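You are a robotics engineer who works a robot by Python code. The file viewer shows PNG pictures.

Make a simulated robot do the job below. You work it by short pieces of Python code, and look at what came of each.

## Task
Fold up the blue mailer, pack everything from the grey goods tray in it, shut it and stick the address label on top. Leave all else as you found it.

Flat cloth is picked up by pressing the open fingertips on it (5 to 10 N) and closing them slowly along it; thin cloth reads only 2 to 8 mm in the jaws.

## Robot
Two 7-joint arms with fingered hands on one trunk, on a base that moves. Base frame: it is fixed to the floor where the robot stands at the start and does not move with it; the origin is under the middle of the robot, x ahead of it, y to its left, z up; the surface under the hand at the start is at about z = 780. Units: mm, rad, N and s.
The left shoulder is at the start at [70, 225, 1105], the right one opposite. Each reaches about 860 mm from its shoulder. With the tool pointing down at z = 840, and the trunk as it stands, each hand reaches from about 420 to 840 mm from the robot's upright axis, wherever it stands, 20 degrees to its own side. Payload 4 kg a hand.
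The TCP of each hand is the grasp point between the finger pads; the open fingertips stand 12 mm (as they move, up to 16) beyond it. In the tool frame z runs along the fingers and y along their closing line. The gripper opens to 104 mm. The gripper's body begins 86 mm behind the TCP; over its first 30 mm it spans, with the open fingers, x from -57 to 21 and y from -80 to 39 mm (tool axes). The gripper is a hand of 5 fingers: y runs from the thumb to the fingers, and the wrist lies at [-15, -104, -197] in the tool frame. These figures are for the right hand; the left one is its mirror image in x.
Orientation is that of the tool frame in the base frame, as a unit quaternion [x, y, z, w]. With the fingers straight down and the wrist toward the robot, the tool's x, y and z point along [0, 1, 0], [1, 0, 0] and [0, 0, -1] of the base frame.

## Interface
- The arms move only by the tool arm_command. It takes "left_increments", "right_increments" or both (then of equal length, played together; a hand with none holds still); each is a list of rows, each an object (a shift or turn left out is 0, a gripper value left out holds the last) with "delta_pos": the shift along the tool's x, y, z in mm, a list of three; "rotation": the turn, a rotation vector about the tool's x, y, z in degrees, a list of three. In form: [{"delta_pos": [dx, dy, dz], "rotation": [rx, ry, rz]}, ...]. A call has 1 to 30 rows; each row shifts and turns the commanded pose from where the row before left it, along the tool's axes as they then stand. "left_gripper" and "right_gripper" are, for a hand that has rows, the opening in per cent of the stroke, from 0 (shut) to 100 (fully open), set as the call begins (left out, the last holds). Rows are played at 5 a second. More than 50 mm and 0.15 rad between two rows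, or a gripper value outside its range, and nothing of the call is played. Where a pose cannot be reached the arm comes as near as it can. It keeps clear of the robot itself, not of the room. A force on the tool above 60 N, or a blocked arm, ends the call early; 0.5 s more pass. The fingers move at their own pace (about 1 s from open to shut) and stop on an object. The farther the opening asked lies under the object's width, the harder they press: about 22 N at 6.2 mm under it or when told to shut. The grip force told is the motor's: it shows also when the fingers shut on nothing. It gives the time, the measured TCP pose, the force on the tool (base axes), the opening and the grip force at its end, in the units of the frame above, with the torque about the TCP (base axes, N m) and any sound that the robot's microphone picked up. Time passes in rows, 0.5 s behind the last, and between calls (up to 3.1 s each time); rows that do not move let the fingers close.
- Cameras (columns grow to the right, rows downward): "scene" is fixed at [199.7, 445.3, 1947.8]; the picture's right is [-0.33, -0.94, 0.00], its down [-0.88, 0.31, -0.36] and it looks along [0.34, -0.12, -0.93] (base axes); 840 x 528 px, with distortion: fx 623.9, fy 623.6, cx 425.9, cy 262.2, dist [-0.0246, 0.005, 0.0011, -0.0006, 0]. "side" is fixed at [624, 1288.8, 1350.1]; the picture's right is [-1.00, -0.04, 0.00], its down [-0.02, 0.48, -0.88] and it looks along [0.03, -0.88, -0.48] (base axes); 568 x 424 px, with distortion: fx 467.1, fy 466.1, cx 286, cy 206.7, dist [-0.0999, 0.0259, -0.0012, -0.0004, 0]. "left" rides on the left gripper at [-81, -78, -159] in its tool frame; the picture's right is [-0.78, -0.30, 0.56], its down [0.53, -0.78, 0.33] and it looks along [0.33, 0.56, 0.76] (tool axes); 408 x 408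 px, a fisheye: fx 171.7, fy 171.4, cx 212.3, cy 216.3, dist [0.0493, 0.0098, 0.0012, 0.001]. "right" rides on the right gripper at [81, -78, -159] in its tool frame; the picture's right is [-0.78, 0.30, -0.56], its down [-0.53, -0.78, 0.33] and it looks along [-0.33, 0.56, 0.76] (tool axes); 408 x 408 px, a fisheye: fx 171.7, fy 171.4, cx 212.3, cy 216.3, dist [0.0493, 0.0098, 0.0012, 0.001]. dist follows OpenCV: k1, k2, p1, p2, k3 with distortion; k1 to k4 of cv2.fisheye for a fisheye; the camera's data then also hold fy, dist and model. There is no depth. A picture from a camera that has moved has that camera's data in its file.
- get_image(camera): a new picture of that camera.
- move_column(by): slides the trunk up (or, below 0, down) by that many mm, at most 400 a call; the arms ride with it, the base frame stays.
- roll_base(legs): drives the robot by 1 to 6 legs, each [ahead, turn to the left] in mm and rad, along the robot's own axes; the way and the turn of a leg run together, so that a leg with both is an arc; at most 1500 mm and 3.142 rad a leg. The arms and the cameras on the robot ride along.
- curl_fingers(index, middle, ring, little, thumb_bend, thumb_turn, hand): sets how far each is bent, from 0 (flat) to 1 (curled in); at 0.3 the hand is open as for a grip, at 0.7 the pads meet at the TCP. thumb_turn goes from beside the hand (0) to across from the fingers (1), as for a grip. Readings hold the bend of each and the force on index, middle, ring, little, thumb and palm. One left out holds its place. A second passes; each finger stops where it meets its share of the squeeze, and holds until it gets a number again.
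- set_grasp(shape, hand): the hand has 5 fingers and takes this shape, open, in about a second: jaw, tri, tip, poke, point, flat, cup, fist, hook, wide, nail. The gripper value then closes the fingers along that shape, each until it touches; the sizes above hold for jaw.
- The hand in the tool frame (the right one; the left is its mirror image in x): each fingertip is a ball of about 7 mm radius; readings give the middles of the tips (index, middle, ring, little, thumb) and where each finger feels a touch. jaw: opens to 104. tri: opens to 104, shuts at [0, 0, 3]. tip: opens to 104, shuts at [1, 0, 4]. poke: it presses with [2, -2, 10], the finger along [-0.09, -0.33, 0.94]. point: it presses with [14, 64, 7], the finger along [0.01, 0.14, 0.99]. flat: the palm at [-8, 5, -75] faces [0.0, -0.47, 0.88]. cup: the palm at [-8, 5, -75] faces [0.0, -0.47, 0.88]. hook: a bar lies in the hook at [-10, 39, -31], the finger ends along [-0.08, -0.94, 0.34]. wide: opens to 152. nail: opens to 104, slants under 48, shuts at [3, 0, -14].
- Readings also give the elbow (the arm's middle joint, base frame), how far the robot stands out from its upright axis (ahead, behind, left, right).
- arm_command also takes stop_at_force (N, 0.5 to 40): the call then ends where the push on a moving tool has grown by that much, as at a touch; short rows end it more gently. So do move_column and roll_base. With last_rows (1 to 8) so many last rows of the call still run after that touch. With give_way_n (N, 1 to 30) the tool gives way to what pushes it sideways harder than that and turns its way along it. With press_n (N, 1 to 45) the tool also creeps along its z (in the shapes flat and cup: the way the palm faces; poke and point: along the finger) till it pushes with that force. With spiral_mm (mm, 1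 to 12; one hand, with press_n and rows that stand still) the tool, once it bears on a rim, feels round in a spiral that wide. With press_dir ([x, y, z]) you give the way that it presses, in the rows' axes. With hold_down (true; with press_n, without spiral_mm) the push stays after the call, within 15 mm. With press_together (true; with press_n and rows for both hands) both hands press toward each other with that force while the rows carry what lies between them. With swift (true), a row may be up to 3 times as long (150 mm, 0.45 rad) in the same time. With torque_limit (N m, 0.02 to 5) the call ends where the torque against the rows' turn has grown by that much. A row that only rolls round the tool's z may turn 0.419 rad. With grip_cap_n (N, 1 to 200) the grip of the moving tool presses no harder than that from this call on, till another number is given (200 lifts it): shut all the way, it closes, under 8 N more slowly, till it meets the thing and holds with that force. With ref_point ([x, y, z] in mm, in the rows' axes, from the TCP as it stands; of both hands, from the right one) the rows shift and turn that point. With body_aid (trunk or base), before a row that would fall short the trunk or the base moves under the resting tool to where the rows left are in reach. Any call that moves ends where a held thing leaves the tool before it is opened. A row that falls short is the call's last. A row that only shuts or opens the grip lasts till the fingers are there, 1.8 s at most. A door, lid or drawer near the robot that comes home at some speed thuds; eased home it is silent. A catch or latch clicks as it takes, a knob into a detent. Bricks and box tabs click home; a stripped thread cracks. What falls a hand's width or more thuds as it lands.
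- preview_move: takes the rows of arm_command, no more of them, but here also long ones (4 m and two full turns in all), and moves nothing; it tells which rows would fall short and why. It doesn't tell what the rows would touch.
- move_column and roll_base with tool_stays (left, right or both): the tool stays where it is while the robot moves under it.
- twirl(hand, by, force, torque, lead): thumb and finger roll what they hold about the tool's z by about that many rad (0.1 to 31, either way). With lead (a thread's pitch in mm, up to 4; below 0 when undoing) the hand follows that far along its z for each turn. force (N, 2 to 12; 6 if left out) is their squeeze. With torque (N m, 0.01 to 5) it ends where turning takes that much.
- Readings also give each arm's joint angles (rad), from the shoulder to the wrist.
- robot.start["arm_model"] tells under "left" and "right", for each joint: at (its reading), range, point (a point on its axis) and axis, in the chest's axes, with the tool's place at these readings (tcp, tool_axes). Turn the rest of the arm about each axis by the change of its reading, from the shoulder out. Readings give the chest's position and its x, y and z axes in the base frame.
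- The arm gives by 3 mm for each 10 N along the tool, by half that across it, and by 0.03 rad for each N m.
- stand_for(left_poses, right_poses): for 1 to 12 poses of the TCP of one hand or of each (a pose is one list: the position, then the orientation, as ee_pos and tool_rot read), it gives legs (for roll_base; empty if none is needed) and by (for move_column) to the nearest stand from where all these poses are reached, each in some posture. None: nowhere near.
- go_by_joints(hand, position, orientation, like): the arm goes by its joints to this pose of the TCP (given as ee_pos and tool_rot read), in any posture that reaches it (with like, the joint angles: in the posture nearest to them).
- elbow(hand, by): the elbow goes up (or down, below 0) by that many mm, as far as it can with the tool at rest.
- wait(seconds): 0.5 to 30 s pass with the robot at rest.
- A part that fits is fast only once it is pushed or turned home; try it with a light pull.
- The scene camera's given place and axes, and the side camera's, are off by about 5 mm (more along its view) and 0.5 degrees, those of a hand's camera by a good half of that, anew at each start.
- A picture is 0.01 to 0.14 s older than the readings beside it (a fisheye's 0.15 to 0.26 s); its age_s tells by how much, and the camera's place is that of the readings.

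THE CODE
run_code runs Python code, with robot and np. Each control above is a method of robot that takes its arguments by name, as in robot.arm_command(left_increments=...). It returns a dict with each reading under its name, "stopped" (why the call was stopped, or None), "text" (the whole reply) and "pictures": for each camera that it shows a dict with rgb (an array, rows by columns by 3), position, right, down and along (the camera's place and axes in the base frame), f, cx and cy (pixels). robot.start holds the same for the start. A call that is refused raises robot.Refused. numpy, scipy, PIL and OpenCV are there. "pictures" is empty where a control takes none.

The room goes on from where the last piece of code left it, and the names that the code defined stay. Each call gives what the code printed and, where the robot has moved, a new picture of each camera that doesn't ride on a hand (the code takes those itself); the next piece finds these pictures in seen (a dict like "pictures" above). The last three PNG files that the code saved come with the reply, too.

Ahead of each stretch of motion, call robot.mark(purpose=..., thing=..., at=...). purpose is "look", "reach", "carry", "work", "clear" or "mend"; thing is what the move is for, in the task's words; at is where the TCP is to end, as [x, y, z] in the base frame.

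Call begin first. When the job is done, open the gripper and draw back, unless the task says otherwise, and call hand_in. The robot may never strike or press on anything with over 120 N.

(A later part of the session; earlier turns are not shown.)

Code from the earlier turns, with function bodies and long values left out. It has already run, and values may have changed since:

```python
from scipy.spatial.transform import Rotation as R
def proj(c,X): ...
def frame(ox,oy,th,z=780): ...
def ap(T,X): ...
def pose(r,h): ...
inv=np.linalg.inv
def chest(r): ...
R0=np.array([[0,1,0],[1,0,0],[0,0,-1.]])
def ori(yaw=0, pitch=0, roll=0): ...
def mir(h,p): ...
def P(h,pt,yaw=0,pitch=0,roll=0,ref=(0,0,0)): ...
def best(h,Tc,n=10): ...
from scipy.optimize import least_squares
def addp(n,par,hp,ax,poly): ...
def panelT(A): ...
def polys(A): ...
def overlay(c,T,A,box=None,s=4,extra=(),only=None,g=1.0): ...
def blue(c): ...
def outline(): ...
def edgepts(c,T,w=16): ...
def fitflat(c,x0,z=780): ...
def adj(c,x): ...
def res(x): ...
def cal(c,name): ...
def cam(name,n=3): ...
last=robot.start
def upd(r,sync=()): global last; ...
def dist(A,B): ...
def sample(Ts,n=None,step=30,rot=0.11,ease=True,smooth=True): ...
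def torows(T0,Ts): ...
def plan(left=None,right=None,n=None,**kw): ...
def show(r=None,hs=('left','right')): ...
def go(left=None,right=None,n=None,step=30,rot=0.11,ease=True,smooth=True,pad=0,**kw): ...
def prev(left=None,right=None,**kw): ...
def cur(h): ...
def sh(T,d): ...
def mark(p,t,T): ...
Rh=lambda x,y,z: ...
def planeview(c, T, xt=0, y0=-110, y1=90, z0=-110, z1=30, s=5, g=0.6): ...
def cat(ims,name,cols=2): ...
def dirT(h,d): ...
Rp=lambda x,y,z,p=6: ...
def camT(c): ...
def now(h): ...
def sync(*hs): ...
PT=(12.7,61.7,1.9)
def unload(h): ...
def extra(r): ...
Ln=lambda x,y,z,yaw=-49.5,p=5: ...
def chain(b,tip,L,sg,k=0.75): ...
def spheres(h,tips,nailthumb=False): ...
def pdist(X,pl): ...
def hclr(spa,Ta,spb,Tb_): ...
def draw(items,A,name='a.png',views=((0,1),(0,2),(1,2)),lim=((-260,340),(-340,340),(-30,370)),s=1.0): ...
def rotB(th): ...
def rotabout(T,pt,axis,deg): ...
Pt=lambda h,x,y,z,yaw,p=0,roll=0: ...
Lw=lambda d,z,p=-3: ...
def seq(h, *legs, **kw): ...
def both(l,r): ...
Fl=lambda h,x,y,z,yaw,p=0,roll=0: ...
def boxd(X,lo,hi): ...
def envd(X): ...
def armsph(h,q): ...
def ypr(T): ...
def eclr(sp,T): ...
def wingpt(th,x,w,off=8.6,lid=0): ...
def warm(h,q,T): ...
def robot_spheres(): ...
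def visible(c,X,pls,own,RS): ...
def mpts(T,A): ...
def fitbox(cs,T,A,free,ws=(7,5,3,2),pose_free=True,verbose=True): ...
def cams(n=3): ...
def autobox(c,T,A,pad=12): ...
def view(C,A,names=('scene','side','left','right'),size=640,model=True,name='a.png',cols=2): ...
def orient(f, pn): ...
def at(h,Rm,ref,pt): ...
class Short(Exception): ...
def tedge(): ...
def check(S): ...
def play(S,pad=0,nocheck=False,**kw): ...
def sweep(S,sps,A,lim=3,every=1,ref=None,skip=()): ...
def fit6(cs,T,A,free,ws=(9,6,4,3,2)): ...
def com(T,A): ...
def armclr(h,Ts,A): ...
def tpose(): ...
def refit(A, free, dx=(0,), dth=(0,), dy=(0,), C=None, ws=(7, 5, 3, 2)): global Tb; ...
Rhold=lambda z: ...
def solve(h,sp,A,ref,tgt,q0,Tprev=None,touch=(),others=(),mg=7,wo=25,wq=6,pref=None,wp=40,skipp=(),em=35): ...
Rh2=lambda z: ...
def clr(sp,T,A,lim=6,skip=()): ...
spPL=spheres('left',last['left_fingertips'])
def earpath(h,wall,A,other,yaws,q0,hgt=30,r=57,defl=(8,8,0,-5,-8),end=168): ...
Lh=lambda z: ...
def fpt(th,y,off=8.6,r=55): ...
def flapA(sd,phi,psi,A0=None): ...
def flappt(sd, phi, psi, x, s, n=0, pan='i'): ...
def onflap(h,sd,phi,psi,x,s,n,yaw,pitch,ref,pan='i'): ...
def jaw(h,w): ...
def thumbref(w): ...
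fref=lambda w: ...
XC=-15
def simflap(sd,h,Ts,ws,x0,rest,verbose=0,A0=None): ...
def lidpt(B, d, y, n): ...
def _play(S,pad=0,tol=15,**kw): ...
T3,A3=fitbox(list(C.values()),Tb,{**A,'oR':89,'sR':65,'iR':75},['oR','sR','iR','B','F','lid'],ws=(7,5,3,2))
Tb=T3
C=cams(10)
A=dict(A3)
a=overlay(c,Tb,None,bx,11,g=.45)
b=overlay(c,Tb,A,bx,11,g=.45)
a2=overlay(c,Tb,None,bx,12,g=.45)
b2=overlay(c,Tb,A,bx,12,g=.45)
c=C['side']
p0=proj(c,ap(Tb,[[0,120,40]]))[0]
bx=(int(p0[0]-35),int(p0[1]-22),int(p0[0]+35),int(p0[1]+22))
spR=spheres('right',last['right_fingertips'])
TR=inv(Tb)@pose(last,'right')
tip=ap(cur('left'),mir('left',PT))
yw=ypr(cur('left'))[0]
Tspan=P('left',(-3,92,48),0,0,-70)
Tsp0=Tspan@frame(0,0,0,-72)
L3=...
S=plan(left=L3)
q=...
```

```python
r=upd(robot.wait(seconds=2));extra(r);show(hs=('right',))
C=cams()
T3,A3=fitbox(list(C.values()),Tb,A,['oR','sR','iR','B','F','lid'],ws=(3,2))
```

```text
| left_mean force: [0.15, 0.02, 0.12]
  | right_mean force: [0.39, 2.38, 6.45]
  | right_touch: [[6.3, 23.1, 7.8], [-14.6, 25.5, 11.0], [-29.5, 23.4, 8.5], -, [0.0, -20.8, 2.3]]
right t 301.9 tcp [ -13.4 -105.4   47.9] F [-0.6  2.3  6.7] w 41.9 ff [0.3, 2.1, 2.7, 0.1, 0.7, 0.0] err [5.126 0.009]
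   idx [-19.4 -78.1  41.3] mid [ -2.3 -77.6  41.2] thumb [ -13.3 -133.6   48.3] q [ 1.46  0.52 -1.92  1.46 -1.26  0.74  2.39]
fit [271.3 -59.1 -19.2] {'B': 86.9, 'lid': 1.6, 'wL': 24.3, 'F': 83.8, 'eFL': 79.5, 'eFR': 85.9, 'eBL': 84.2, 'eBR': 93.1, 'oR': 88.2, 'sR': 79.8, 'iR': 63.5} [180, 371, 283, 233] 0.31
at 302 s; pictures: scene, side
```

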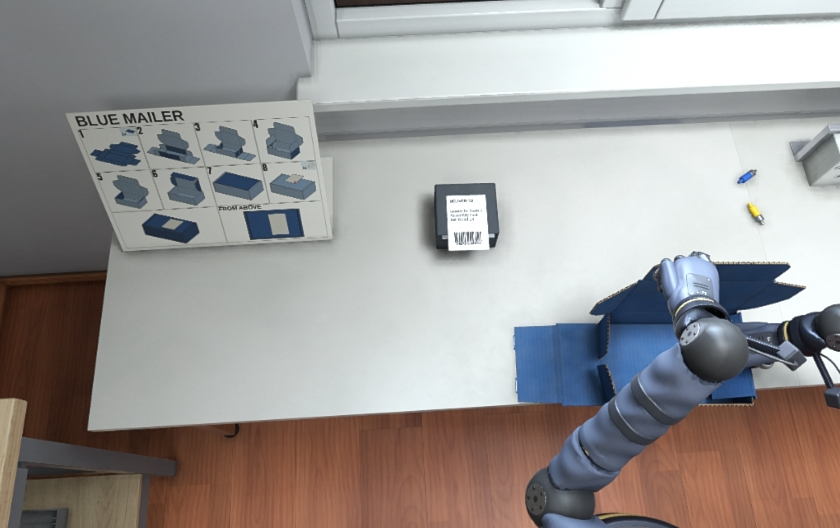

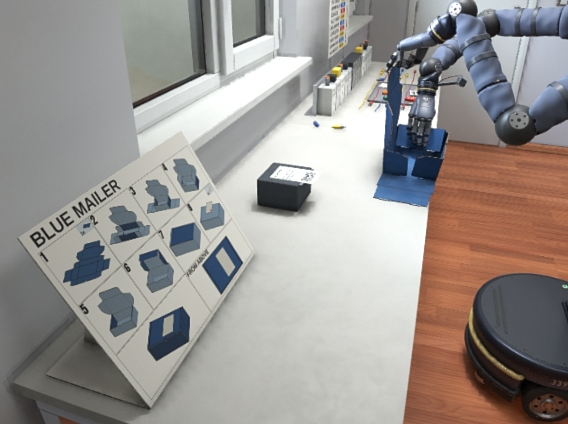

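```python
Tb=T3;A=dict(A3)
tip=ap(cur('left'),mir('left',PT));print(tip)
L3=[Pt('left',118,tip[1]+2,298,yw,8),Pt('left',119,tip[1]+12,320,yw,8),Pt('left',55,118,322,yw,6,-15),P('left',(-28,192,185),-4,2,-52),sh(Tsp0,(-4,12,2))]
mark('mend','front and back walls of the mailer',Tspan)
r=go(left=L3)
r=upd(robot.curl_fingers(hand='left',index=0,middle=0,ring=0,little=0,thumb_bend=0,thumb_turn=1));extra(r);show()
print(last['left_fingertips'],last['left_bend'])
C=cams()
T3,A3=fitbox(list(C.values()),Tb,{**A,'B':84.5,'lid':0},['oR','sR','iR','B','F','lid','eFL','eBL','wL'],ws=(7,5,3,2))
view(C,A3,size=700)
```

```text
[103.55010495  47.97112187 286.53892964]
  | right_touch: [[6.0, 22.5, 8.1], [-14.0, 25.1, 11.2], [-30.2, 22.6, 7.7], -, [0.2, -21.1, 2.2]]
  | left_mean force: [-0.13, -0.08, -0.04]
  | right_mean force: [0.26, 1.37, 3.54]
  | right_touch: [[6.7, 22.8, 7.8], [-14.2, 26.2, 11.1], [-29.9, 21.4, 7.2], -, [-0.1, -20.6, 2.4]]
left t 306.8 tcp [ -9.4 171.9  75.1] F [-0.   0.3 -0.3] w 130.8 ff [0.0, 0.0, 0.0, 0.0, 0.1, 0.1] err [2.423 0.009]
   idx [ 81.9 185.6  92.1] mid [-10.8 206.6  77.4] thumb [-62.  165.4  78. ] q [ 0.25  0.21  0.29  1.37  1.38 -1.33 -0.04]
right t 306.8 tcp [ -12.2 -104.2   48.1] F [-0.5  2.5  3.5] w 42.2 ff [0.4, 1.2, 1.9, 0.0, 0.5, 0.0] err [4.95e+00 4.00e-03]
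   idx [-18.2 -76.9  41.3] mid [ -1.1 -76.4  41.3] thumb [ -12.  -132.4   48.6] q [ 1.45  0.52 -1.92  1.46 -1.26  0.74  2.39]
[[-11.1, 91.3, -18.4], [10.0, -1.3, -33.3], [26.1, -5.7, -38.5], [40.1, -6.8, -45.5], [-5.0, -52.7, 4.9]] [0.05, 0.85, 0.86, 0.87, 0.34, 0.96]
fit [271.3 -59.5 -19.4] {'B': 82.7, 'lid': -0.1, 'wL': 25.0, 'F': 83.5, 'eFL': 78.6, 'eFR': 85.9, 'eBL': 83.7, 'eBR': 93.1, 'oR': 88.0, 'sR': 85.4, 'iR': 58.3} [352, 259, 330, 233] 0.26
at 307 s; pictures: scene, side, a.png
```

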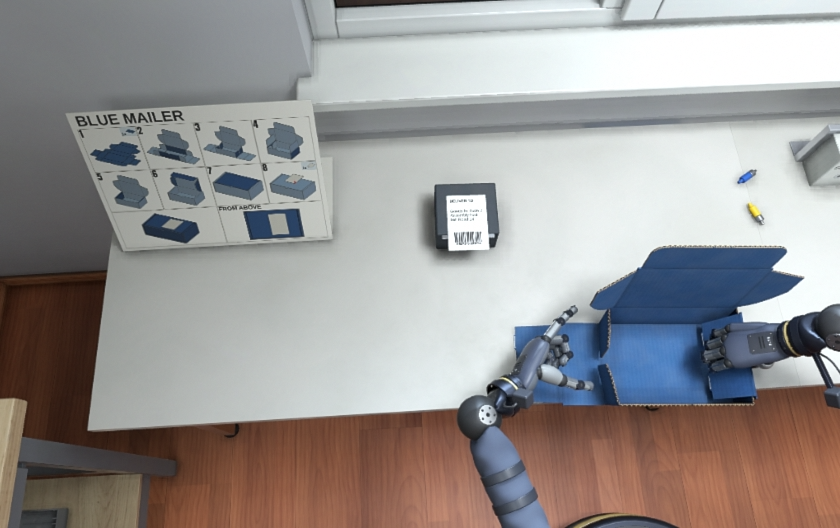

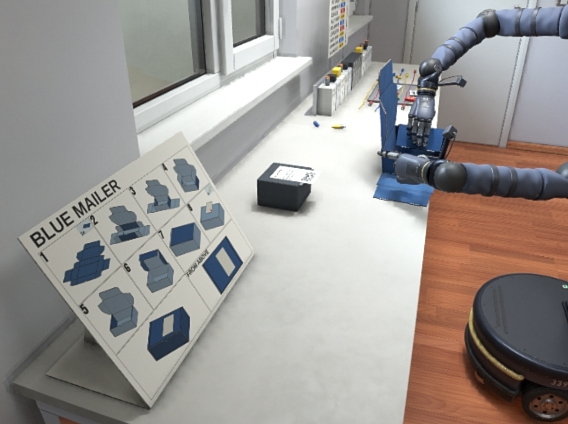

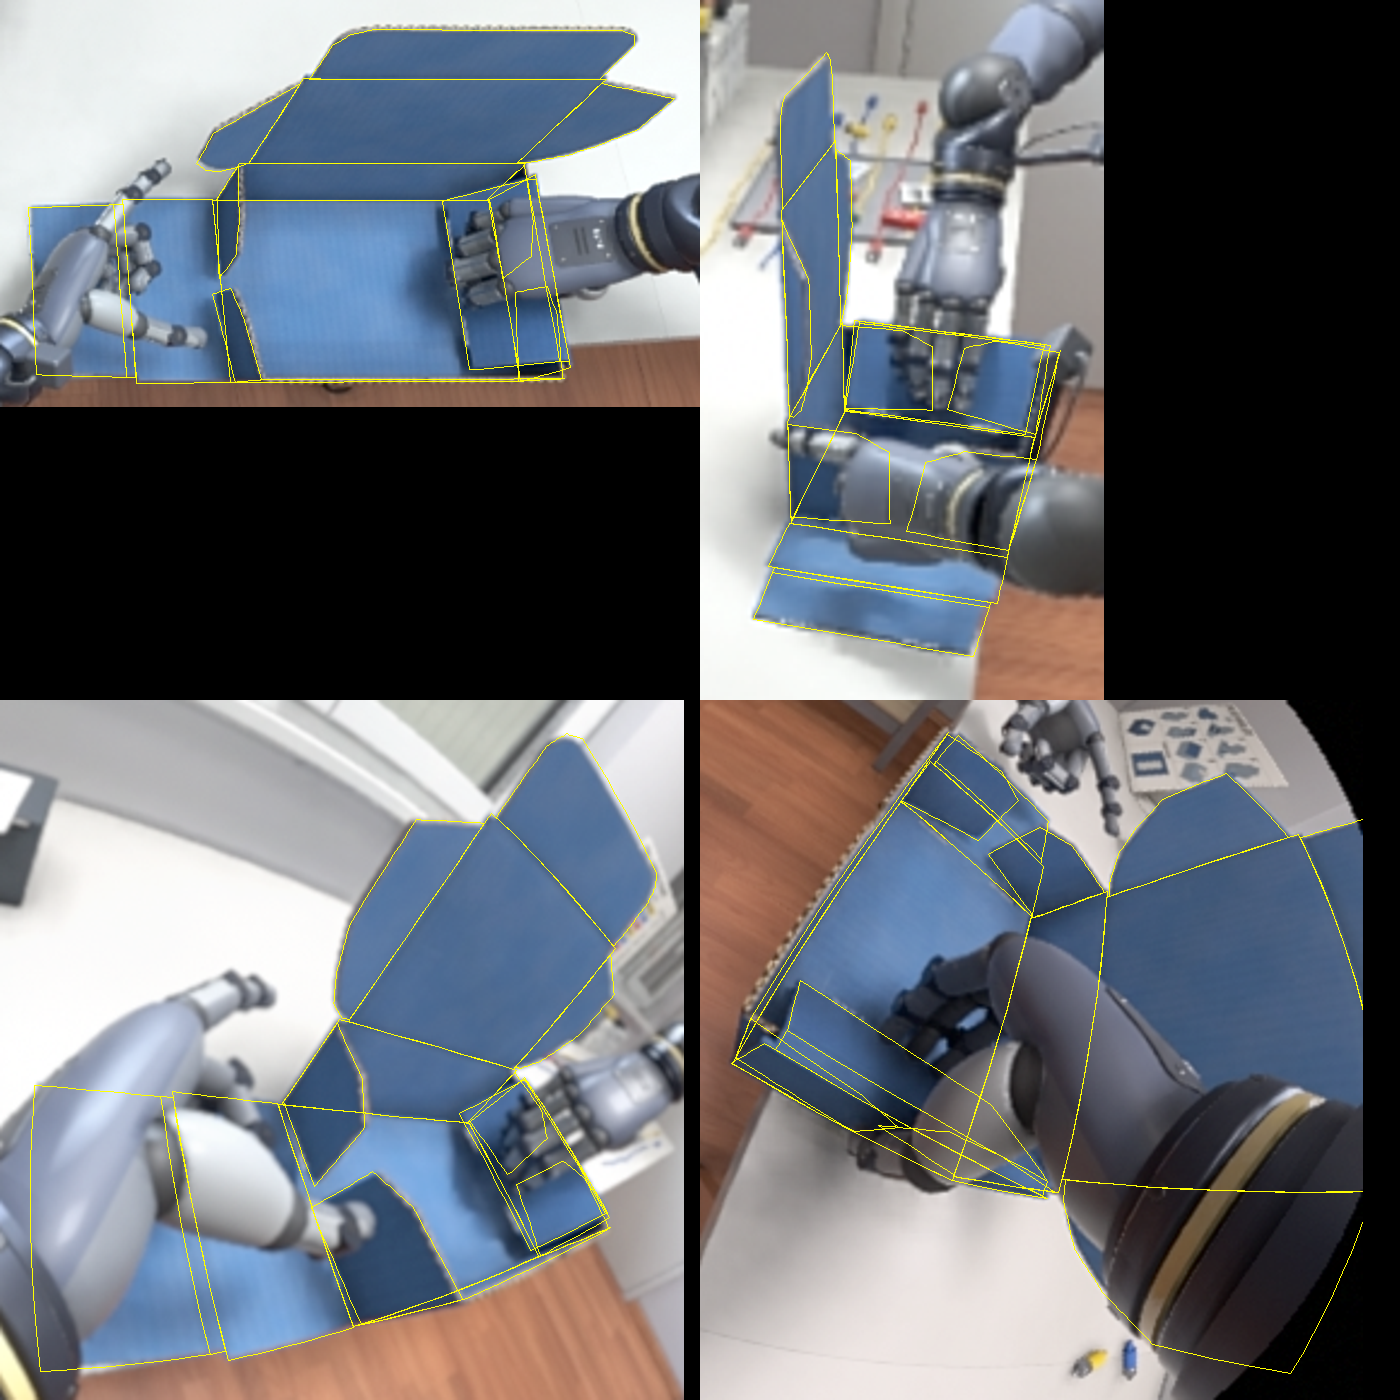

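```python
r=robot.get_image(camera='left');print([k for k in r if k not in('pictures',)]);print(r['text'][:900])
Tb=T3;A=dict(A3)
C=cams(10);c=C['left'];p0=proj(c,ap(Tb,[[0,-110,40]]))[0];bx=(int(p0[0]-45),int(p0[1]-45),int(p0[0]+45),int(p0[1]+45))
cat([overlay(c,Tb,None,bx,10,g=.45),overlay(c,Tb,A,bx,10,g=.45)],'a.png',2)
overlay(c,Tb,None,None,2.2,g=.7).save('b.png')
```

```text
['stopped', 'text', 'taken']
taken
at 307 s; pictures: a.png, b.png
```

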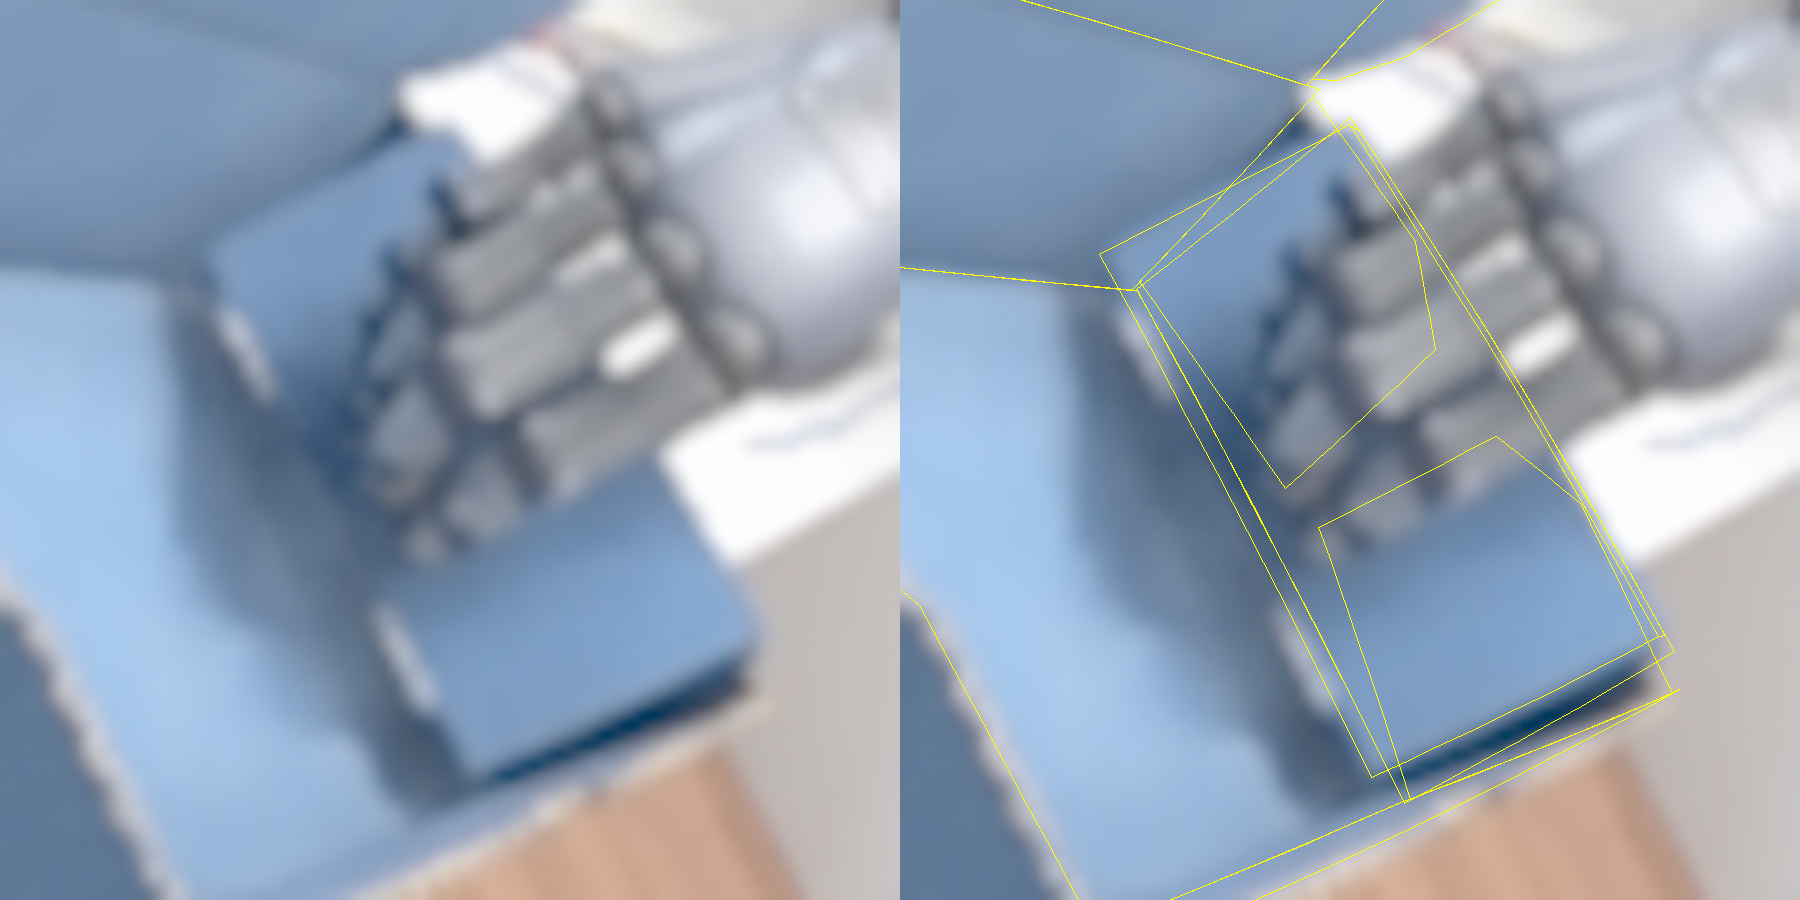

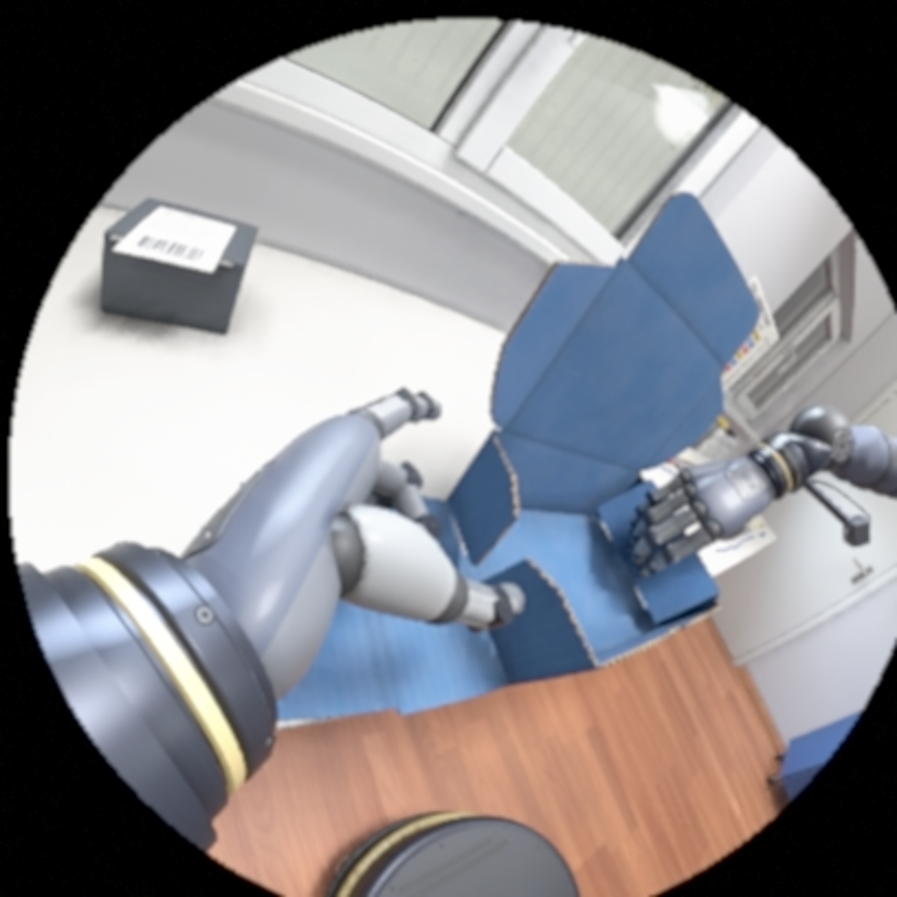

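```python
r=upd(robot.wait(seconds=1.2));extra(r);show()
print(last['left_fingertips'],last['left_bend'])
```

```text
| left_mean force: [0.19, -0.16, -0.26]
  | right_mean force: [0.49, 1.26, 3.44]
  | right_touch: [[6.6, 22.5, 7.7], [-13.7, 26.4, 10.7], [-31.0, 21.7, 7.4], -, [1.0, -21.2, 2.5]]
left t 308.0 tcp [-10.  172.3  75.2] F [0.3 0.2 0.4] w 160.2 ff [0.0, 0.0, 0.1, 0.0, 0.0, 0.0] err [2.445 0.009]
   idx [ 85.9 192.1  94. ] mid [ 17.  184.9  68.9] thumb [-87.5 177.   80. ] q [ 0.25  0.21  0.29  1.37  1.38 -1.33 -0.04]
right t 308.0 tcp [ -12.  -103.8   48.1] F [0.  1.2 3.6] w 42.2 ff [0.4, 1.1, 1.9, 0.0, 0.5, 0.0] err [4.95e+00 4.00e-03]
   idx [-18.1 -76.6  41.3] mid [ -1.  -76.   41.3] thumb [ -11.7 -132.    48.6] q [ 1.45  0.52 -1.92  1.46 -1.26  0.74  2.39]
[[-10.8, 96.1, -24.5], [10.3, 27.1, -9.4], [26.6, 20.9, -14.5], [47.8, 14.4, -26.5], [-2.8, -77.4, -6.7]] [0.0, 0.61, 0.68, 0.71, 0.02, 0.94]
at 308 s; pictures: scene, side
```

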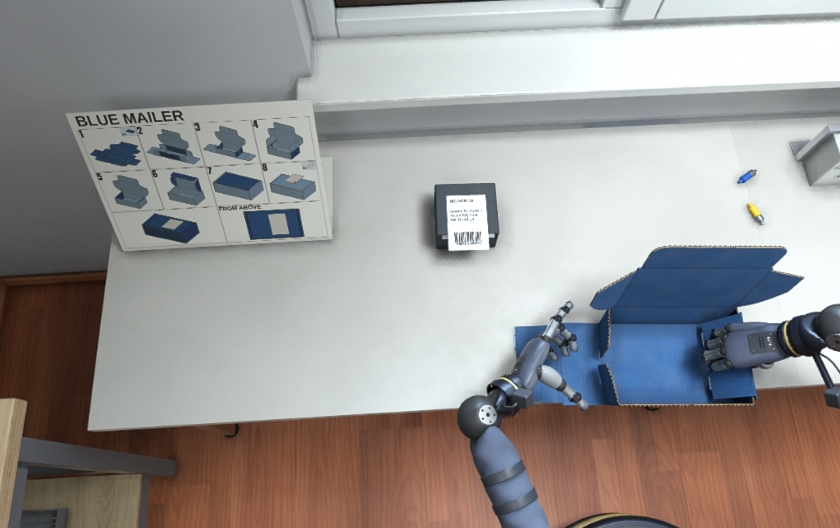

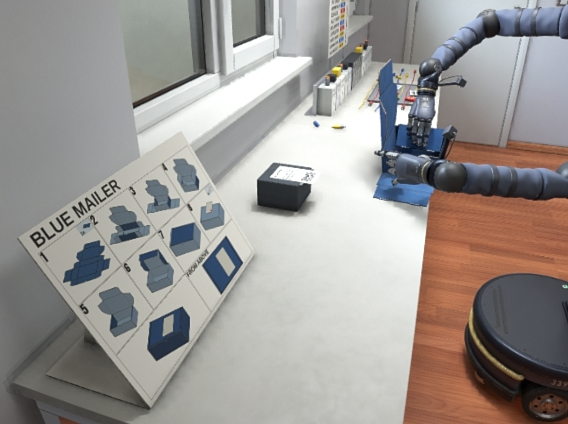

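```python
r=upd(robot.wait(seconds=3.2));extra(r);show()
print(last['left_fingertips'],last['left_bend'])
```

```text
| left_mean force: [-0.03, -0.1, 0.11]
  | right_mean force: [0.06, 1.17, 3.64]
  | right_touch: [[6.0, 22.8, 8.5], [-13.7, 25.5, 11.5], [-29.6, 22.7, 6.5], -, [-0.5, -21.1, 2.2]]
left t 311.2 tcp [-10.  172.3  75.2] F [ 0.5  0.1 -0.4] w 160.3 ff [0.0, 0.1, 0.1, 0.1, 0.0, 0.1] err [2.445 0.009]
   idx [ 85.9 192.1  94. ] mid [ 88.2 188.7  70.4] thumb [-87.5 177.   80. ] q [ 0.25  0.21  0.29  1.37  1.38 -1.33 -0.04]
right t 311.2 tcp [ -12.  -103.8   48.1] F [-0.6  0.9  3.5] w 42.2 ff [0.4, 1.1, 1.9, 0.1, 0.4, 0.0] err [4.95e+00 4.00e-03]
   idx [-18.1 -76.6  41.3] mid [ -1.  -76.   41.3] thumb [ -11.7 -132.    48.6] q [ 1.45  0.52 -1.92  1.46 -1.26  0.74  2.39]
[[-10.8, 96.1, -24.5], [10.1, 98.3, -13.0], [32.1, 89.5, -17.1], [51.6, 69.2, -31.6], [-2.8, -77.4, -6.7]] [0.0, 0.06, 0.08, 0.12, 0.02, 0.95]
at 311 s; pictures: scene, side
```

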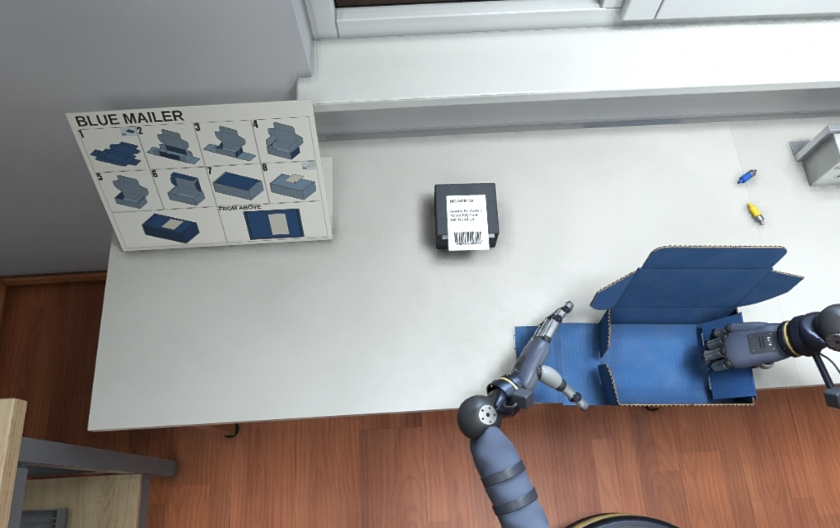

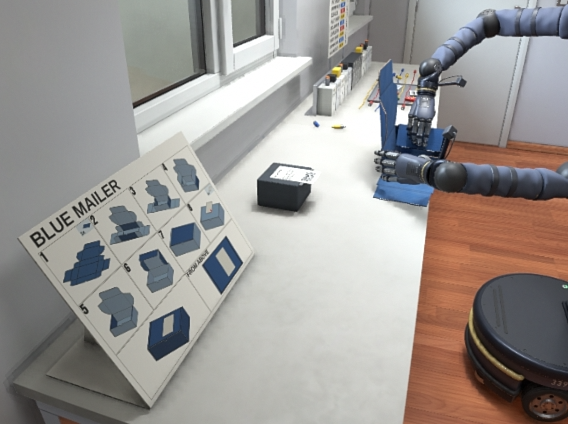

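```python
def fine(h,tips):
    n,X,r=spheres(h,tips);N=[];XX=[];RR=[]
    for i in range(len(n)):
        N.append(n[i]);XX.append(X[i]);RR.append(r[i])
        if i+1<len(n) and n[i]==n[i+1] and n[i][-1] in '23':
            for t in(.25,.5,.75):N.append(n[i]);XX.append(X[i]*(1-t)+X[i+1]*t);RR.append(r[i]*(1-t)+r[i+1]*t)
    return N,np.array(XX),np.array(RR)
tipsS=np.array([[-10.8,96.1,-24.5],[11,106,-19],[34,99,-24],[55,80,-42],[-2.8,-77.4,-6.7]])
spS=fine('left',tipsS)
def corner(k,A):
    pl=polys(A)[k];i=np.argsort(-pl[:,1])[:2];a,b=pl[i];return (a,b) if a[2]<b[2] else (b,a)
def cdist(T,A,sp):
    X=ap(T,sp[1]);o=[]
    for k in 'FB':
        a,b=corner(k,A);u=(b-a)/np.linalg.norm(b-a);t=np.clip((X-a)@u,0,77);v=X-a-t[:,None]*u;d=np.linalg.norm(v,axis=1)-sp[2]-1.7;i=d.argmin()
        o.append((d[i],sp[0][i],np.degrees(np.arctan2(v[i,1],abs(v[i,0]))),t[i],X[i]))
    return o
for roll in(-70,-78):
  for yaw in(0,4,8):
    for angF in (30,40):
        def f(v):
            o=cdist(P('left',(v[0],v[1],42),yaw,0,roll),A,spS);return [o[0][0],o[1][0],(o[0][2]-angF)*.02]
        v=least_squares(f,[-12,118]).x;T=P('left',(v[0],v[1],42),yaw,0,roll);o=cdist(T,A,spS)
        print(roll,yaw,v.round(1),[(round(a[0],1),a[1],round(a[2]),round(a[3])) for a in o],{k:w for k,w in clr(spS,T,A,3).items()},eclr(spS,T))
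```

```text
-70 0 [-21.1 104.7] [(np.float64(0.0), 'th3', 33, 52), (np.float64(-0.0), 'mid3', 72, 37)] {'th2/F': 1.8, 'th3/F': 0.3, 'mid3/B': 0.3, 'th2/eFL': 1.8, 'th3/eFL': 0.3, 'idx3/eBL': -3.5, 'mid3/eBL': 0.3, 'lit2/oL': 0.5, 'lit3/oL': -5.1} (-2, 'lit3')
-70 0 [-21.1 104.7] [(np.float64(-0.0), 'th3', 33, 52), (np.float64(0.0), 'mid3', 72, 37)] {'th2/F': 1.8, 'th3/F': 0.3, 'mid3/B': 0.3, 'th2/eFL': 1.8, 'th3/eFL': 0.3, 'idx3/eBL': -3.5, 'mid3/eBL': 0.3, 'lit2/oL': 0.5, 'lit3/oL': -5.1} (-2, 'lit3')
-70 4 [-29.8  93.5] [(np.float64(-0.2), 'th2', 31, 58), (np.float64(0.2), 'mid3', 30, 36)] {'th2/F': 0.1, 'mid3/B': 0.5, 'th2/eFL': 0.1, 'idx2/eBL': 0.4, 'idx3/eBL': -8.3, 'mid3/eBL': -4.8, 'lit2/oL': 0.5, 'lit3/oL': -5.1} (-2, 'lit3')
-70 4 [-29.5  94. ] [(np.float64(-0.2), 'th2', 34, 57), (np.float64(0.2), 'mid3', 34, 36)] {'th2/F': 0.1, 'mid3/B': 0.5, 'th2/eFL': 0.1, 'idx2/eBL': 1.0, 'idx3/eBL': -8.2, 'mid3/eBL': -4.2, 'lit2/oL': 0.5, 'lit3/oL': -5.1} (-2, 'lit3')
-70 8 [-30.1  87. ] [(np.float64(-2.7), 'th2', 32, 61), (np.float64(2.7), 'mid3', 27, 36)] {'th2/F': -2.4, 'th1/eFL': 3.0, 'th2/eFL': -2.4, 'idx2/eBL': -0.9, 'idx3/eBL': -8.2, 'mid2/eBL': 2.4, 'mid3/eBL': -4.4, 'lit2/oL': 0.5, 'lit3/oL': -5.1} (-2, 'lit3')
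-70 8 [-30.  87.] [(np.float64(-2.7), 'th2', 32, 61), (np.float64(2.7), 'mid3', 27, 36)] {'th2/F': -2.4, 'th1/eFL': 3.0, 'th2/eFL': -2.4, 'idx2/eBL': -0.9, 'idx3/eBL': -8.2, 'mid2/eBL': 2.4, 'mid3/eBL': -4.4, 'lit2/oL': 0.5, 'lit3/oL': -5.1} (-2, 'lit3')
-78 0 [-20.  104.8] [(np.float64(0.0), 'th3', 30, 49), (np.float64(-0.0), 'mid3', 62, 35)] {'th3/F': 0.3, 'mid3/B': 0.3, 'th3/eFL': 0.3, 'idx3/eBL': -0.9, 'mid3/eBL': 0.3, 'lit1/oL': -3.0, 'lit2/oL': -8.6, 'lit3/oL': -8.7, 'palm/oL': 2.4, 'palm/sL': 2.4} (-10, 'lit3')
-78 0 [-20.  104.8] [(np.float64(-0.0), 'th3', 30, 49), (np.float64(0.0), 'mid3', 62, 35)] {'th3/F': 0.3, 'mid3/B': 0.3, 'th3/eFL': 0.3, 'idx3/eBL': -0.9, 'mid3/eBL': 0.3, 'lit1/oL': -3.0, 'lit2/oL': -8.6, 'lit3/oL': -8.7, 'palm/oL': 2.4, 'palm/sL': 2.4} (-10, 'lit3')
-78 4 [-26.5  97.5] [(np.float64(-0.0), 'th2', 29, 51), (np.float64(0.0), 'mid3', 63, 34)] {'th2/F': 0.3, 'th3/F': 2.0, 'mid3/B': 0.3, 'th2/eFL': 0.3, 'th3/eFL': 2.0, 'idx3/eBL': -2.4, 'mid3/eBL': -1.1, 'lit1/oL': -3.0, 'lit2/oL': -8.6, 'lit3/oL': -8.7, 'palm/oL': 2.4} (-10, 'lit3')
-78 4 [-26.4  97.6] [(np.float64(-0.0), 'th2', 30, 51), (np.float64(0.0), 'mid3', 64, 34)] {'th2/F': 0.3, 'th3/F': 1.9, 'mid3/B': 0.3, 'th2/eFL': 0.3, 'th3/eFL': 1.9, 'idx3/eBL': -2.3, 'mid3/eBL': -1.0, 'lit1/oL': -3.0, 'lit2/oL': -8.6, 'lit3/oL': -8.7, 'palm/oL': 2.4} (-10, 'lit3')
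-78 8 [-29.4  87.1] [(np.float64(-1.5), 'th2', 29, 54), (np.float64(1.5), 'mid3', 27, 33)] {'th2/F': -1.2, 'mid3/B': 1.8, 'th2/eFL': -1.2, 'idx2/eBL': 2.2, 'idx3/eBL': -6.8, 'mid2/eBL': 2.5, 'mid3/eBL': -4.9, 'lit1/oL': -3.0, 'lit2/oL': -8.6, 'lit3/oL': -8.7, 'palm/oL': 2.4} (-10, 'lit3')
-78 8 [-29.5  87.1] [(np.float64(-1.5), 'th2', 29, 54), (np.float64(1.5), 'mid3', 27, 33)] {'th2/F': -1.2, 'mid3/B': 1.8, 'th2/eFL': -1.2, 'idx2/eBL': 2.2, 'idx3/eBL': -6.8, 'mid2/eBL': 2.5, 'mid3/eBL': -4.9, 'lit1/oL': -3.0, 'lit2/oL': -8.6, 'lit3/oL': -8.7, 'palm/oL': 2.4} (-10, 'lit3')
at 311 s; pictures: none, as the robot has not moved
```

```python
def spanT(v,roll=-85,pit=-4,z=66): return P('left',(v[0],v[1],z),v[2],0,0)[:,:]*0+at('left',(R.from_euler('z',v[2],degrees=True)*R.from_euler('y',-pit,degrees=True)*R.from_euler('x',roll,degrees=True)).as_matrix()@R0,(0,0,0),(v[0],v[1],z))
for pit in(0,4):
  for roll in(-80,-86):
    for yaw in(-6,-4,-2):
        def f(v):
            T=spanT([v[0],v[1],yaw],roll,pit);o=cdist(T,A,spS);return [ap(T,tipsS[4])[0]-(-77.5-ap(T,tipsS[4])[2]*np.tan(np.radians(7))-8.7-.5),o[1][0]]
        v=least_squares(f,[-14,108]).x;T=spanT([*v,yaw],roll,pit);o=cdist(T,A,spS)
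        print(pit,roll,yaw,v.round(1),[(round(float(a[0]),1),a[1],round(a[2]),round(a[3])) for a in o],ap(T,tipsS[[0,1,4]]).round().tolist(),{k:w for k,w in clr(spS,T,A,2).items()},eclr(spS,T))
```

```text
0 -80 -6 [-18.9 116.4] [(7.3, 'th3', 52, 70), (0.0, 'mid3', 64, 58)] [[79.0, 128.0, 81.0], [89.0, 126.0, 58.0], [-95.0, 131.0, 70.0]] {'mid3/B': 0.3, 'mid3/eBL': 0.3, 'idx3/wL': -2.1} (12, 'lit3')
0 -80 -4 [-18.5 112.6] [(3.0, 'th3', 32, 70), (0.0, 'mid3', 64, 58)] [[79.0, 128.0, 81.0], [89.0, 126.0, 58.0], [-95.0, 124.0, 70.0]] {'mid3/B': 0.3, 'idx3/eBL': 1.9, 'mid3/eBL': 0.3, 'idx3/wL': -2.2} (12, 'lit3')
0 -80 -2 [-18.1 109. ] [(-0.5, 'th3', 35, 71), (0.0, 'mid3', 65, 58)] [[79.0, 128.0, 81.0], [89.0, 126.0, 58.0], [-95.0, 118.0, 70.0]] {'th3/F': -0.2, 'mid3/B': 0.3, 'th3/eFL': -0.2, 'idx3/eBL': 1.6, 'mid3/eBL': 0.3, 'idx3/wL': -2.2} (12, 'lit3')
0 -86 -6 [-18.9 117.2] [(8.2, 'th3', 54, 69), (0.0, 'mid3', 63, 56)] [[79.0, 131.0, 78.0], [89.0, 126.0, 56.0], [-95.0, 132.0, 69.0]] {'mid3/B': 0.3, 'mid3/eBL': 0.3, 'idx3/wL': 0.9} (7, 'lit3')
0 -86 -4 [-18.4 113.4] [(3.6, 'th3', 36, 69), (0.0, 'mid3', 62, 56)] [[79.0, 130.0, 78.0], [89.0, 126.0, 56.0], [-95.0, 125.0, 69.0]] {'mid3/B': 0.3, 'mid3/eBL': 0.3, 'idx3/wL': 0.8} (7, 'lit3')
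0 -86 -2 [-18.1 109.7] [(0.2, 'th3', 29, 69), (0.0, 'mid3', 63, 56)] [[79.0, 130.0, 78.0], [89.0, 126.0, 56.0], [-95.0, 119.0, 69.0]] {'th3/F': 0.5, 'mid3/B': 0.3, 'th3/eFL': 0.5, 'mid3/eBL': 0.3, 'idx3/wL': 0.7} (7, 'lit3')
4 -80 -6 [-18.2 116.4] [(7.3, 'th3', 52, 65), (-0.0, 'mid3', 64, 65)] [[78.0, 129.0, 88.0], [90.0, 126.0, 66.0], [-95.0, 131.0, 65.0]] {'mid3/B': 0.3, 'mid3/eBL': 0.3, 'idx3/wL': -6.7} (18, 'lit3')
4 -80 -4 [-17.8 112.6] [(2.9, 'th3', 32, 65), (0.0, 'mid3', 64, 66)] [[78.0, 128.0, 88.0], [90.0, 126.0, 66.0], [-95.0, 124.0, 65.0]] {'mid3/B': 0.3, 'mid3/eBL': 0.3, 'idx3/wL': -6.6} (18, 'lit3')
4 -80 -2 [-17.4 109. ] [(-0.5, 'th3', 35, 65), (0.0, 'mid3', 65, 65)] [[78.0, 128.0, 88.0], [90.0, 126.0, 66.0], [-95.0, 118.0, 65.0]] {'th3/F': -0.2, 'mid3/B': 0.3, 'th3/eFL': -0.2, 'mid3/eBL': 0.3, 'idx3/wL': -6.3} (18, 'lit3')
4 -86 -6 [-18.2 117.1] [(8.2, 'th3', 54, 64), (0.0, 'mid3', 62, 63)] [[79.0, 131.0, 85.0], [90.0, 126.0, 64.0], [-95.0, 132.0, 64.0]] {'mid3/B': 0.3, 'mid3/eBL': 0.3, 'idx3/wL': -4.6} (11, 'wrist')
4 -86 -4 [-17.7 113.3] [(3.5, 'th3', 36, 64), (-0.0, 'mid3', 61, 63)] [[79.0, 130.0, 85.0], [90.0, 126.0, 64.0], [-95.0, 125.0, 64.0]] {'mid3/B': 0.3, 'mid3/eBL': 0.3, 'idx3/wL': -4.7} (12, 'wrist')
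4 -86 -2 [-17.4 109.7] [(0.1, 'th3', 28, 64), (0.0, 'mid3', 62, 63)] [[78.0, 130.0, 85.0], [90.0, 126.0, 64.0], [-95.0, 119.0, 64.0]] {'th3/F': 0.4, 'mid3/B': 0.3, 'th3/eFL': 0.4, 'mid3/eBL': 0.3, 'idx3/wL': -4.7} (13, 'lit3')
at 311 s; pictures: none, as the robot has not moved
```

```python
def spansolve(A,roll=-80,z=61,angF=42):
    def f(v):
        o=cdist(spanT(v,roll,0,z),A,spS);return [o[0][0],o[1][0],(o[0][2]-angF)*.05]
    v=least_squares(f,[-17,111,-3.3]).x;T=spanT(v,roll,0,z)
    print(v.round(1),[(round(float(a[0]),1),a[1],round(a[2]),round(a[3])) for a in cdist(T,A,spS)],clr(spS,T,A,4),eclr(spS,T));return T
Tspan=spansolve(A)
S=both(seq('left',([sh(Tspan,(0,16,1))],6)),seq('right',([P('right',(XC,-131,50),90,5,0,thumbref(43))],4)))
print(armclr('left',S['left'],A))
r=play(S);show();print(last['left_fingertips'])
C=cams()
T3,A3=fitbox(list(C.values()),Tb,{**A,'sR':70,'iR':62},['oR','sR','iR','B','F','eFL','eBL'],ws=(7,5,3,2))
Tb=T3;A=A3;view(C,A3,size=700)
```

```text
[-14.6 111.4  -4.7] [(-0.0, 'th3', 42, 65), (0.0, 'idx3', 63, 75)] {'th3/F': 0.3, 'idx3/B': 0.3, 'mid3/B': 1.2, 'th3/eFL': 0.3, 'idx3/eBL': -1.2, 'mid3/eBL': 1.2, 'idx3/wL': 0.1} (7, 'lit3')
[94, 88, 79, 71, 65, 62]
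  | right_touch: [-, -, [-26.8, 21.0, 5.7], -, [0.5, -23.7, 3.2]]
left t 312.9 tcp [-15.5 128.3  62.2] F [ 0.2 -0.   0.8] w 160.2 ff [0.1, 0.0, 0.1, 0.0, 0.1, 0.1] err [1.243 0.006]
   idx [ 82.2 142.1  76.8] mid [ 92.1 141.1  54.7] thumb [-92.  141.   66.4] q [ 0.26  0.21  0.17  1.22  1.59 -1.3  -0.12]
right t 312.9 tcp [ -13.  -101.1   56.6] F [-0.1 -0.6 -0.4] w 43.0 ff [0.2, 0.1, 0.4, 0.0, 1.0, 0.1] err [1.628 0.005]
   idx [-18.5 -72.5  55.6] mid [ -1.7 -72.9  54.3] thumb [ -13.3 -130.1   51.3] q [ 1.33  0.63 -1.77  1.48 -1.1   0.68  2.14]
[[-10.8, 96.1, -24.5], [10.9, 106.1, -20.5], [33.4, 98.0, -24.5], [54.4, 75.7, -35.7], [-2.8, -77.4, -6.7]]
fit [271.9 -59.  -19.9] {'B': 81.2, 'lid': -0.1, 'wL': 25.0, 'F': 86.3, 'eFL': 80.8, 'eFR': 85.9, 'eBL': 84.1, 'eBR': 93.1, 'oR': 90.5, 'sR': 53.0, 'iR': 78.0} [312, 246, 294, 229] 0.28
at 313 s; pictures: scene, side, a.png
```

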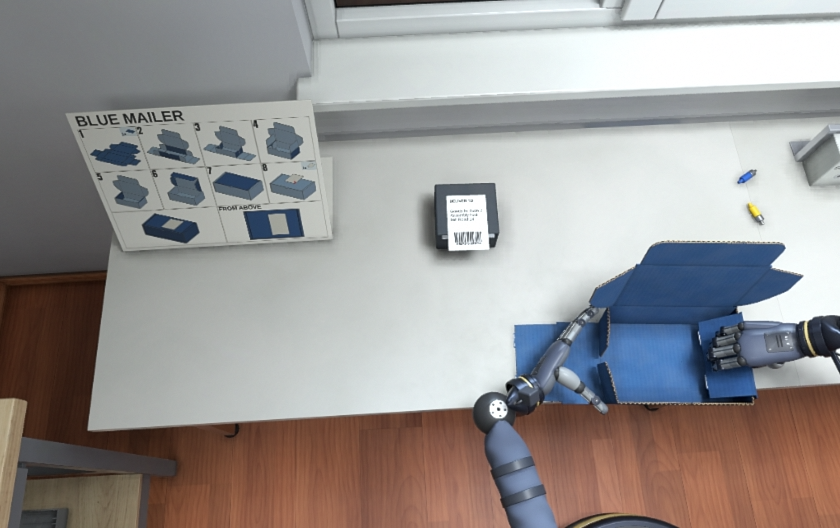

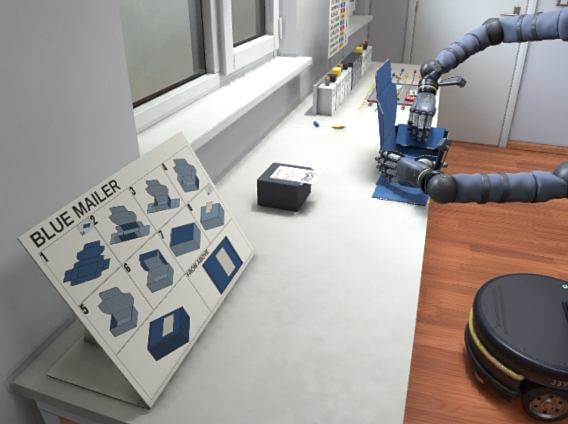

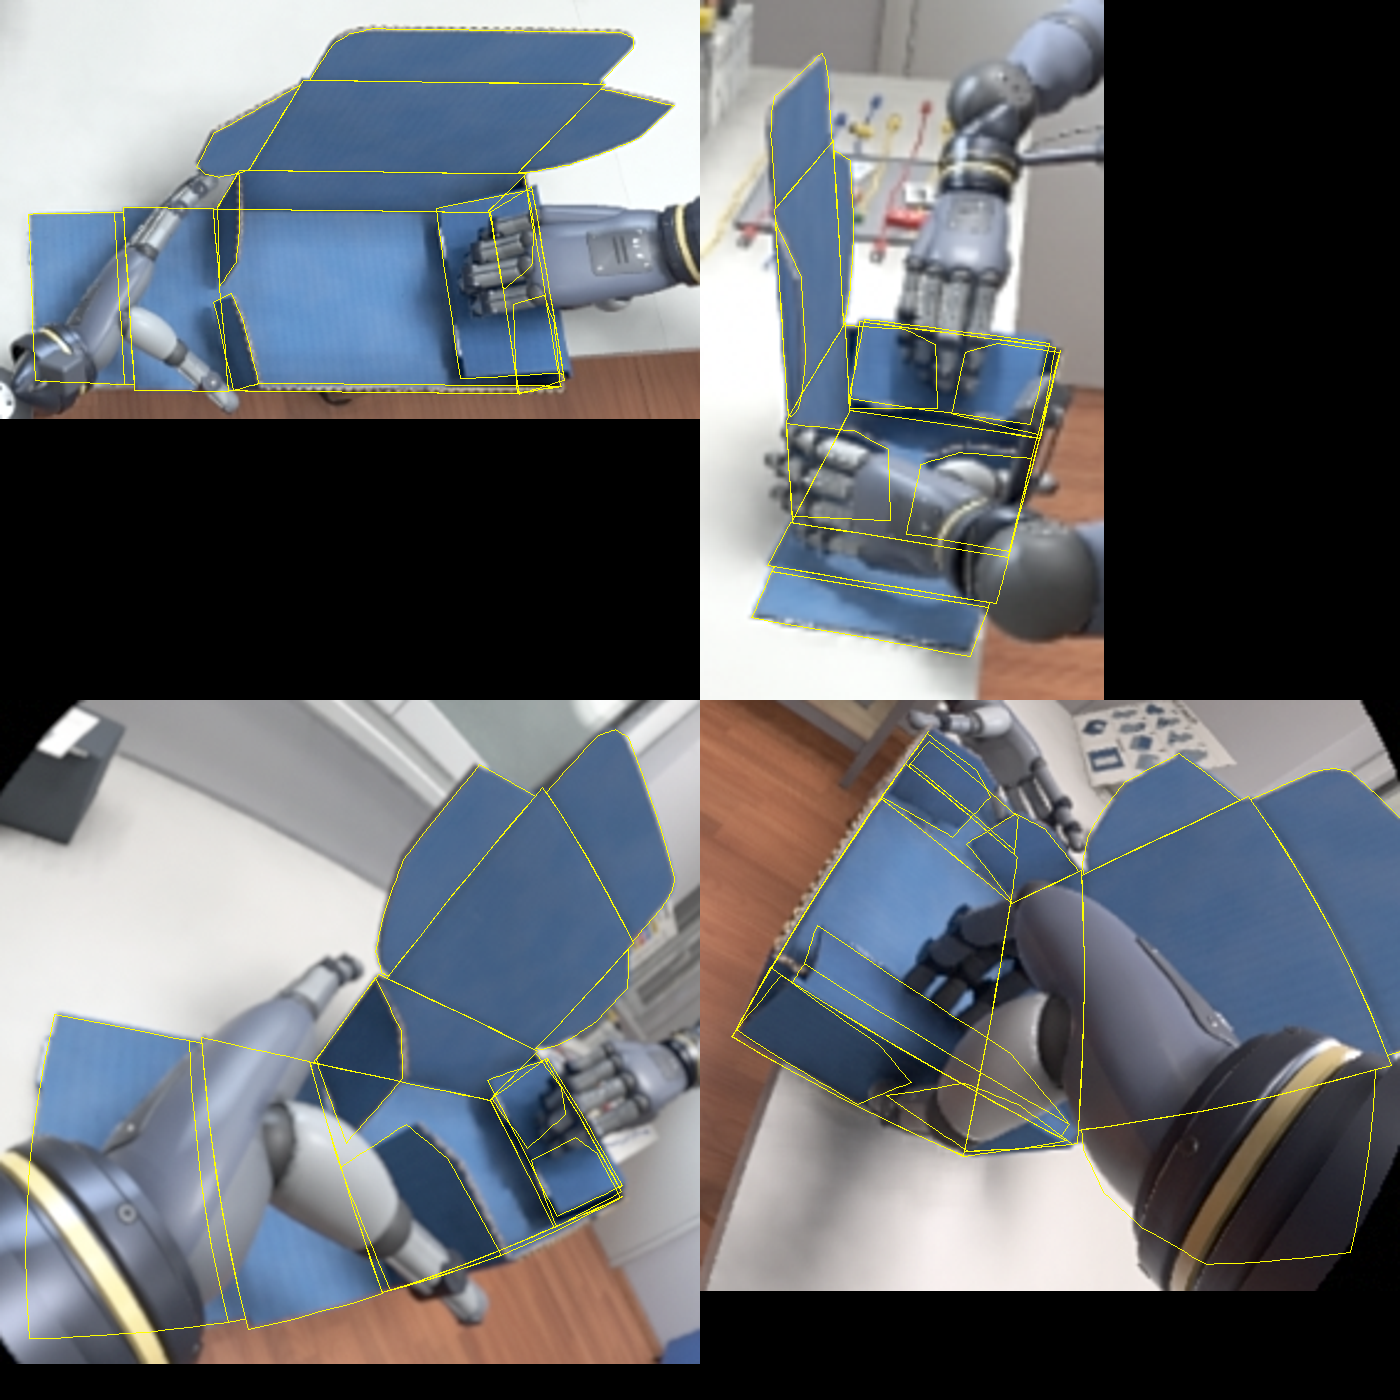

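```python
C=cams(6)
```

```text
at 313 s; pictures: none, as the robot has not moved
```

```python
T6,A6=fit6(list(C.values()),Tb,{**A,'F':84,'B':82.7,'oR':88,'sR':70,'iR':62},['oR','sR','iR','B','F','eFL','eBL','oL'],ws=(5,4,3,2))
Tk=Tb;Tb=T6;view(C,A6,size=700);Tb=Tk
```

```text
fit [271.4 -59.3 782.6] [-20.    2.1  -0.5] {'B': 83.3, 'lid': -0.1, 'wL': 25.0, 'F': 84.1, 'eFL': 78.6, 'eFR': 85.9, 'eBL': 84.2, 'eBR': 93.1, 'oR': 88.3, 'sR': 80.5, 'iR': 52.0, 'oL': 0.8} [324, 250, 297, 239] 0.27
at 313 s; pictures: a.png
```

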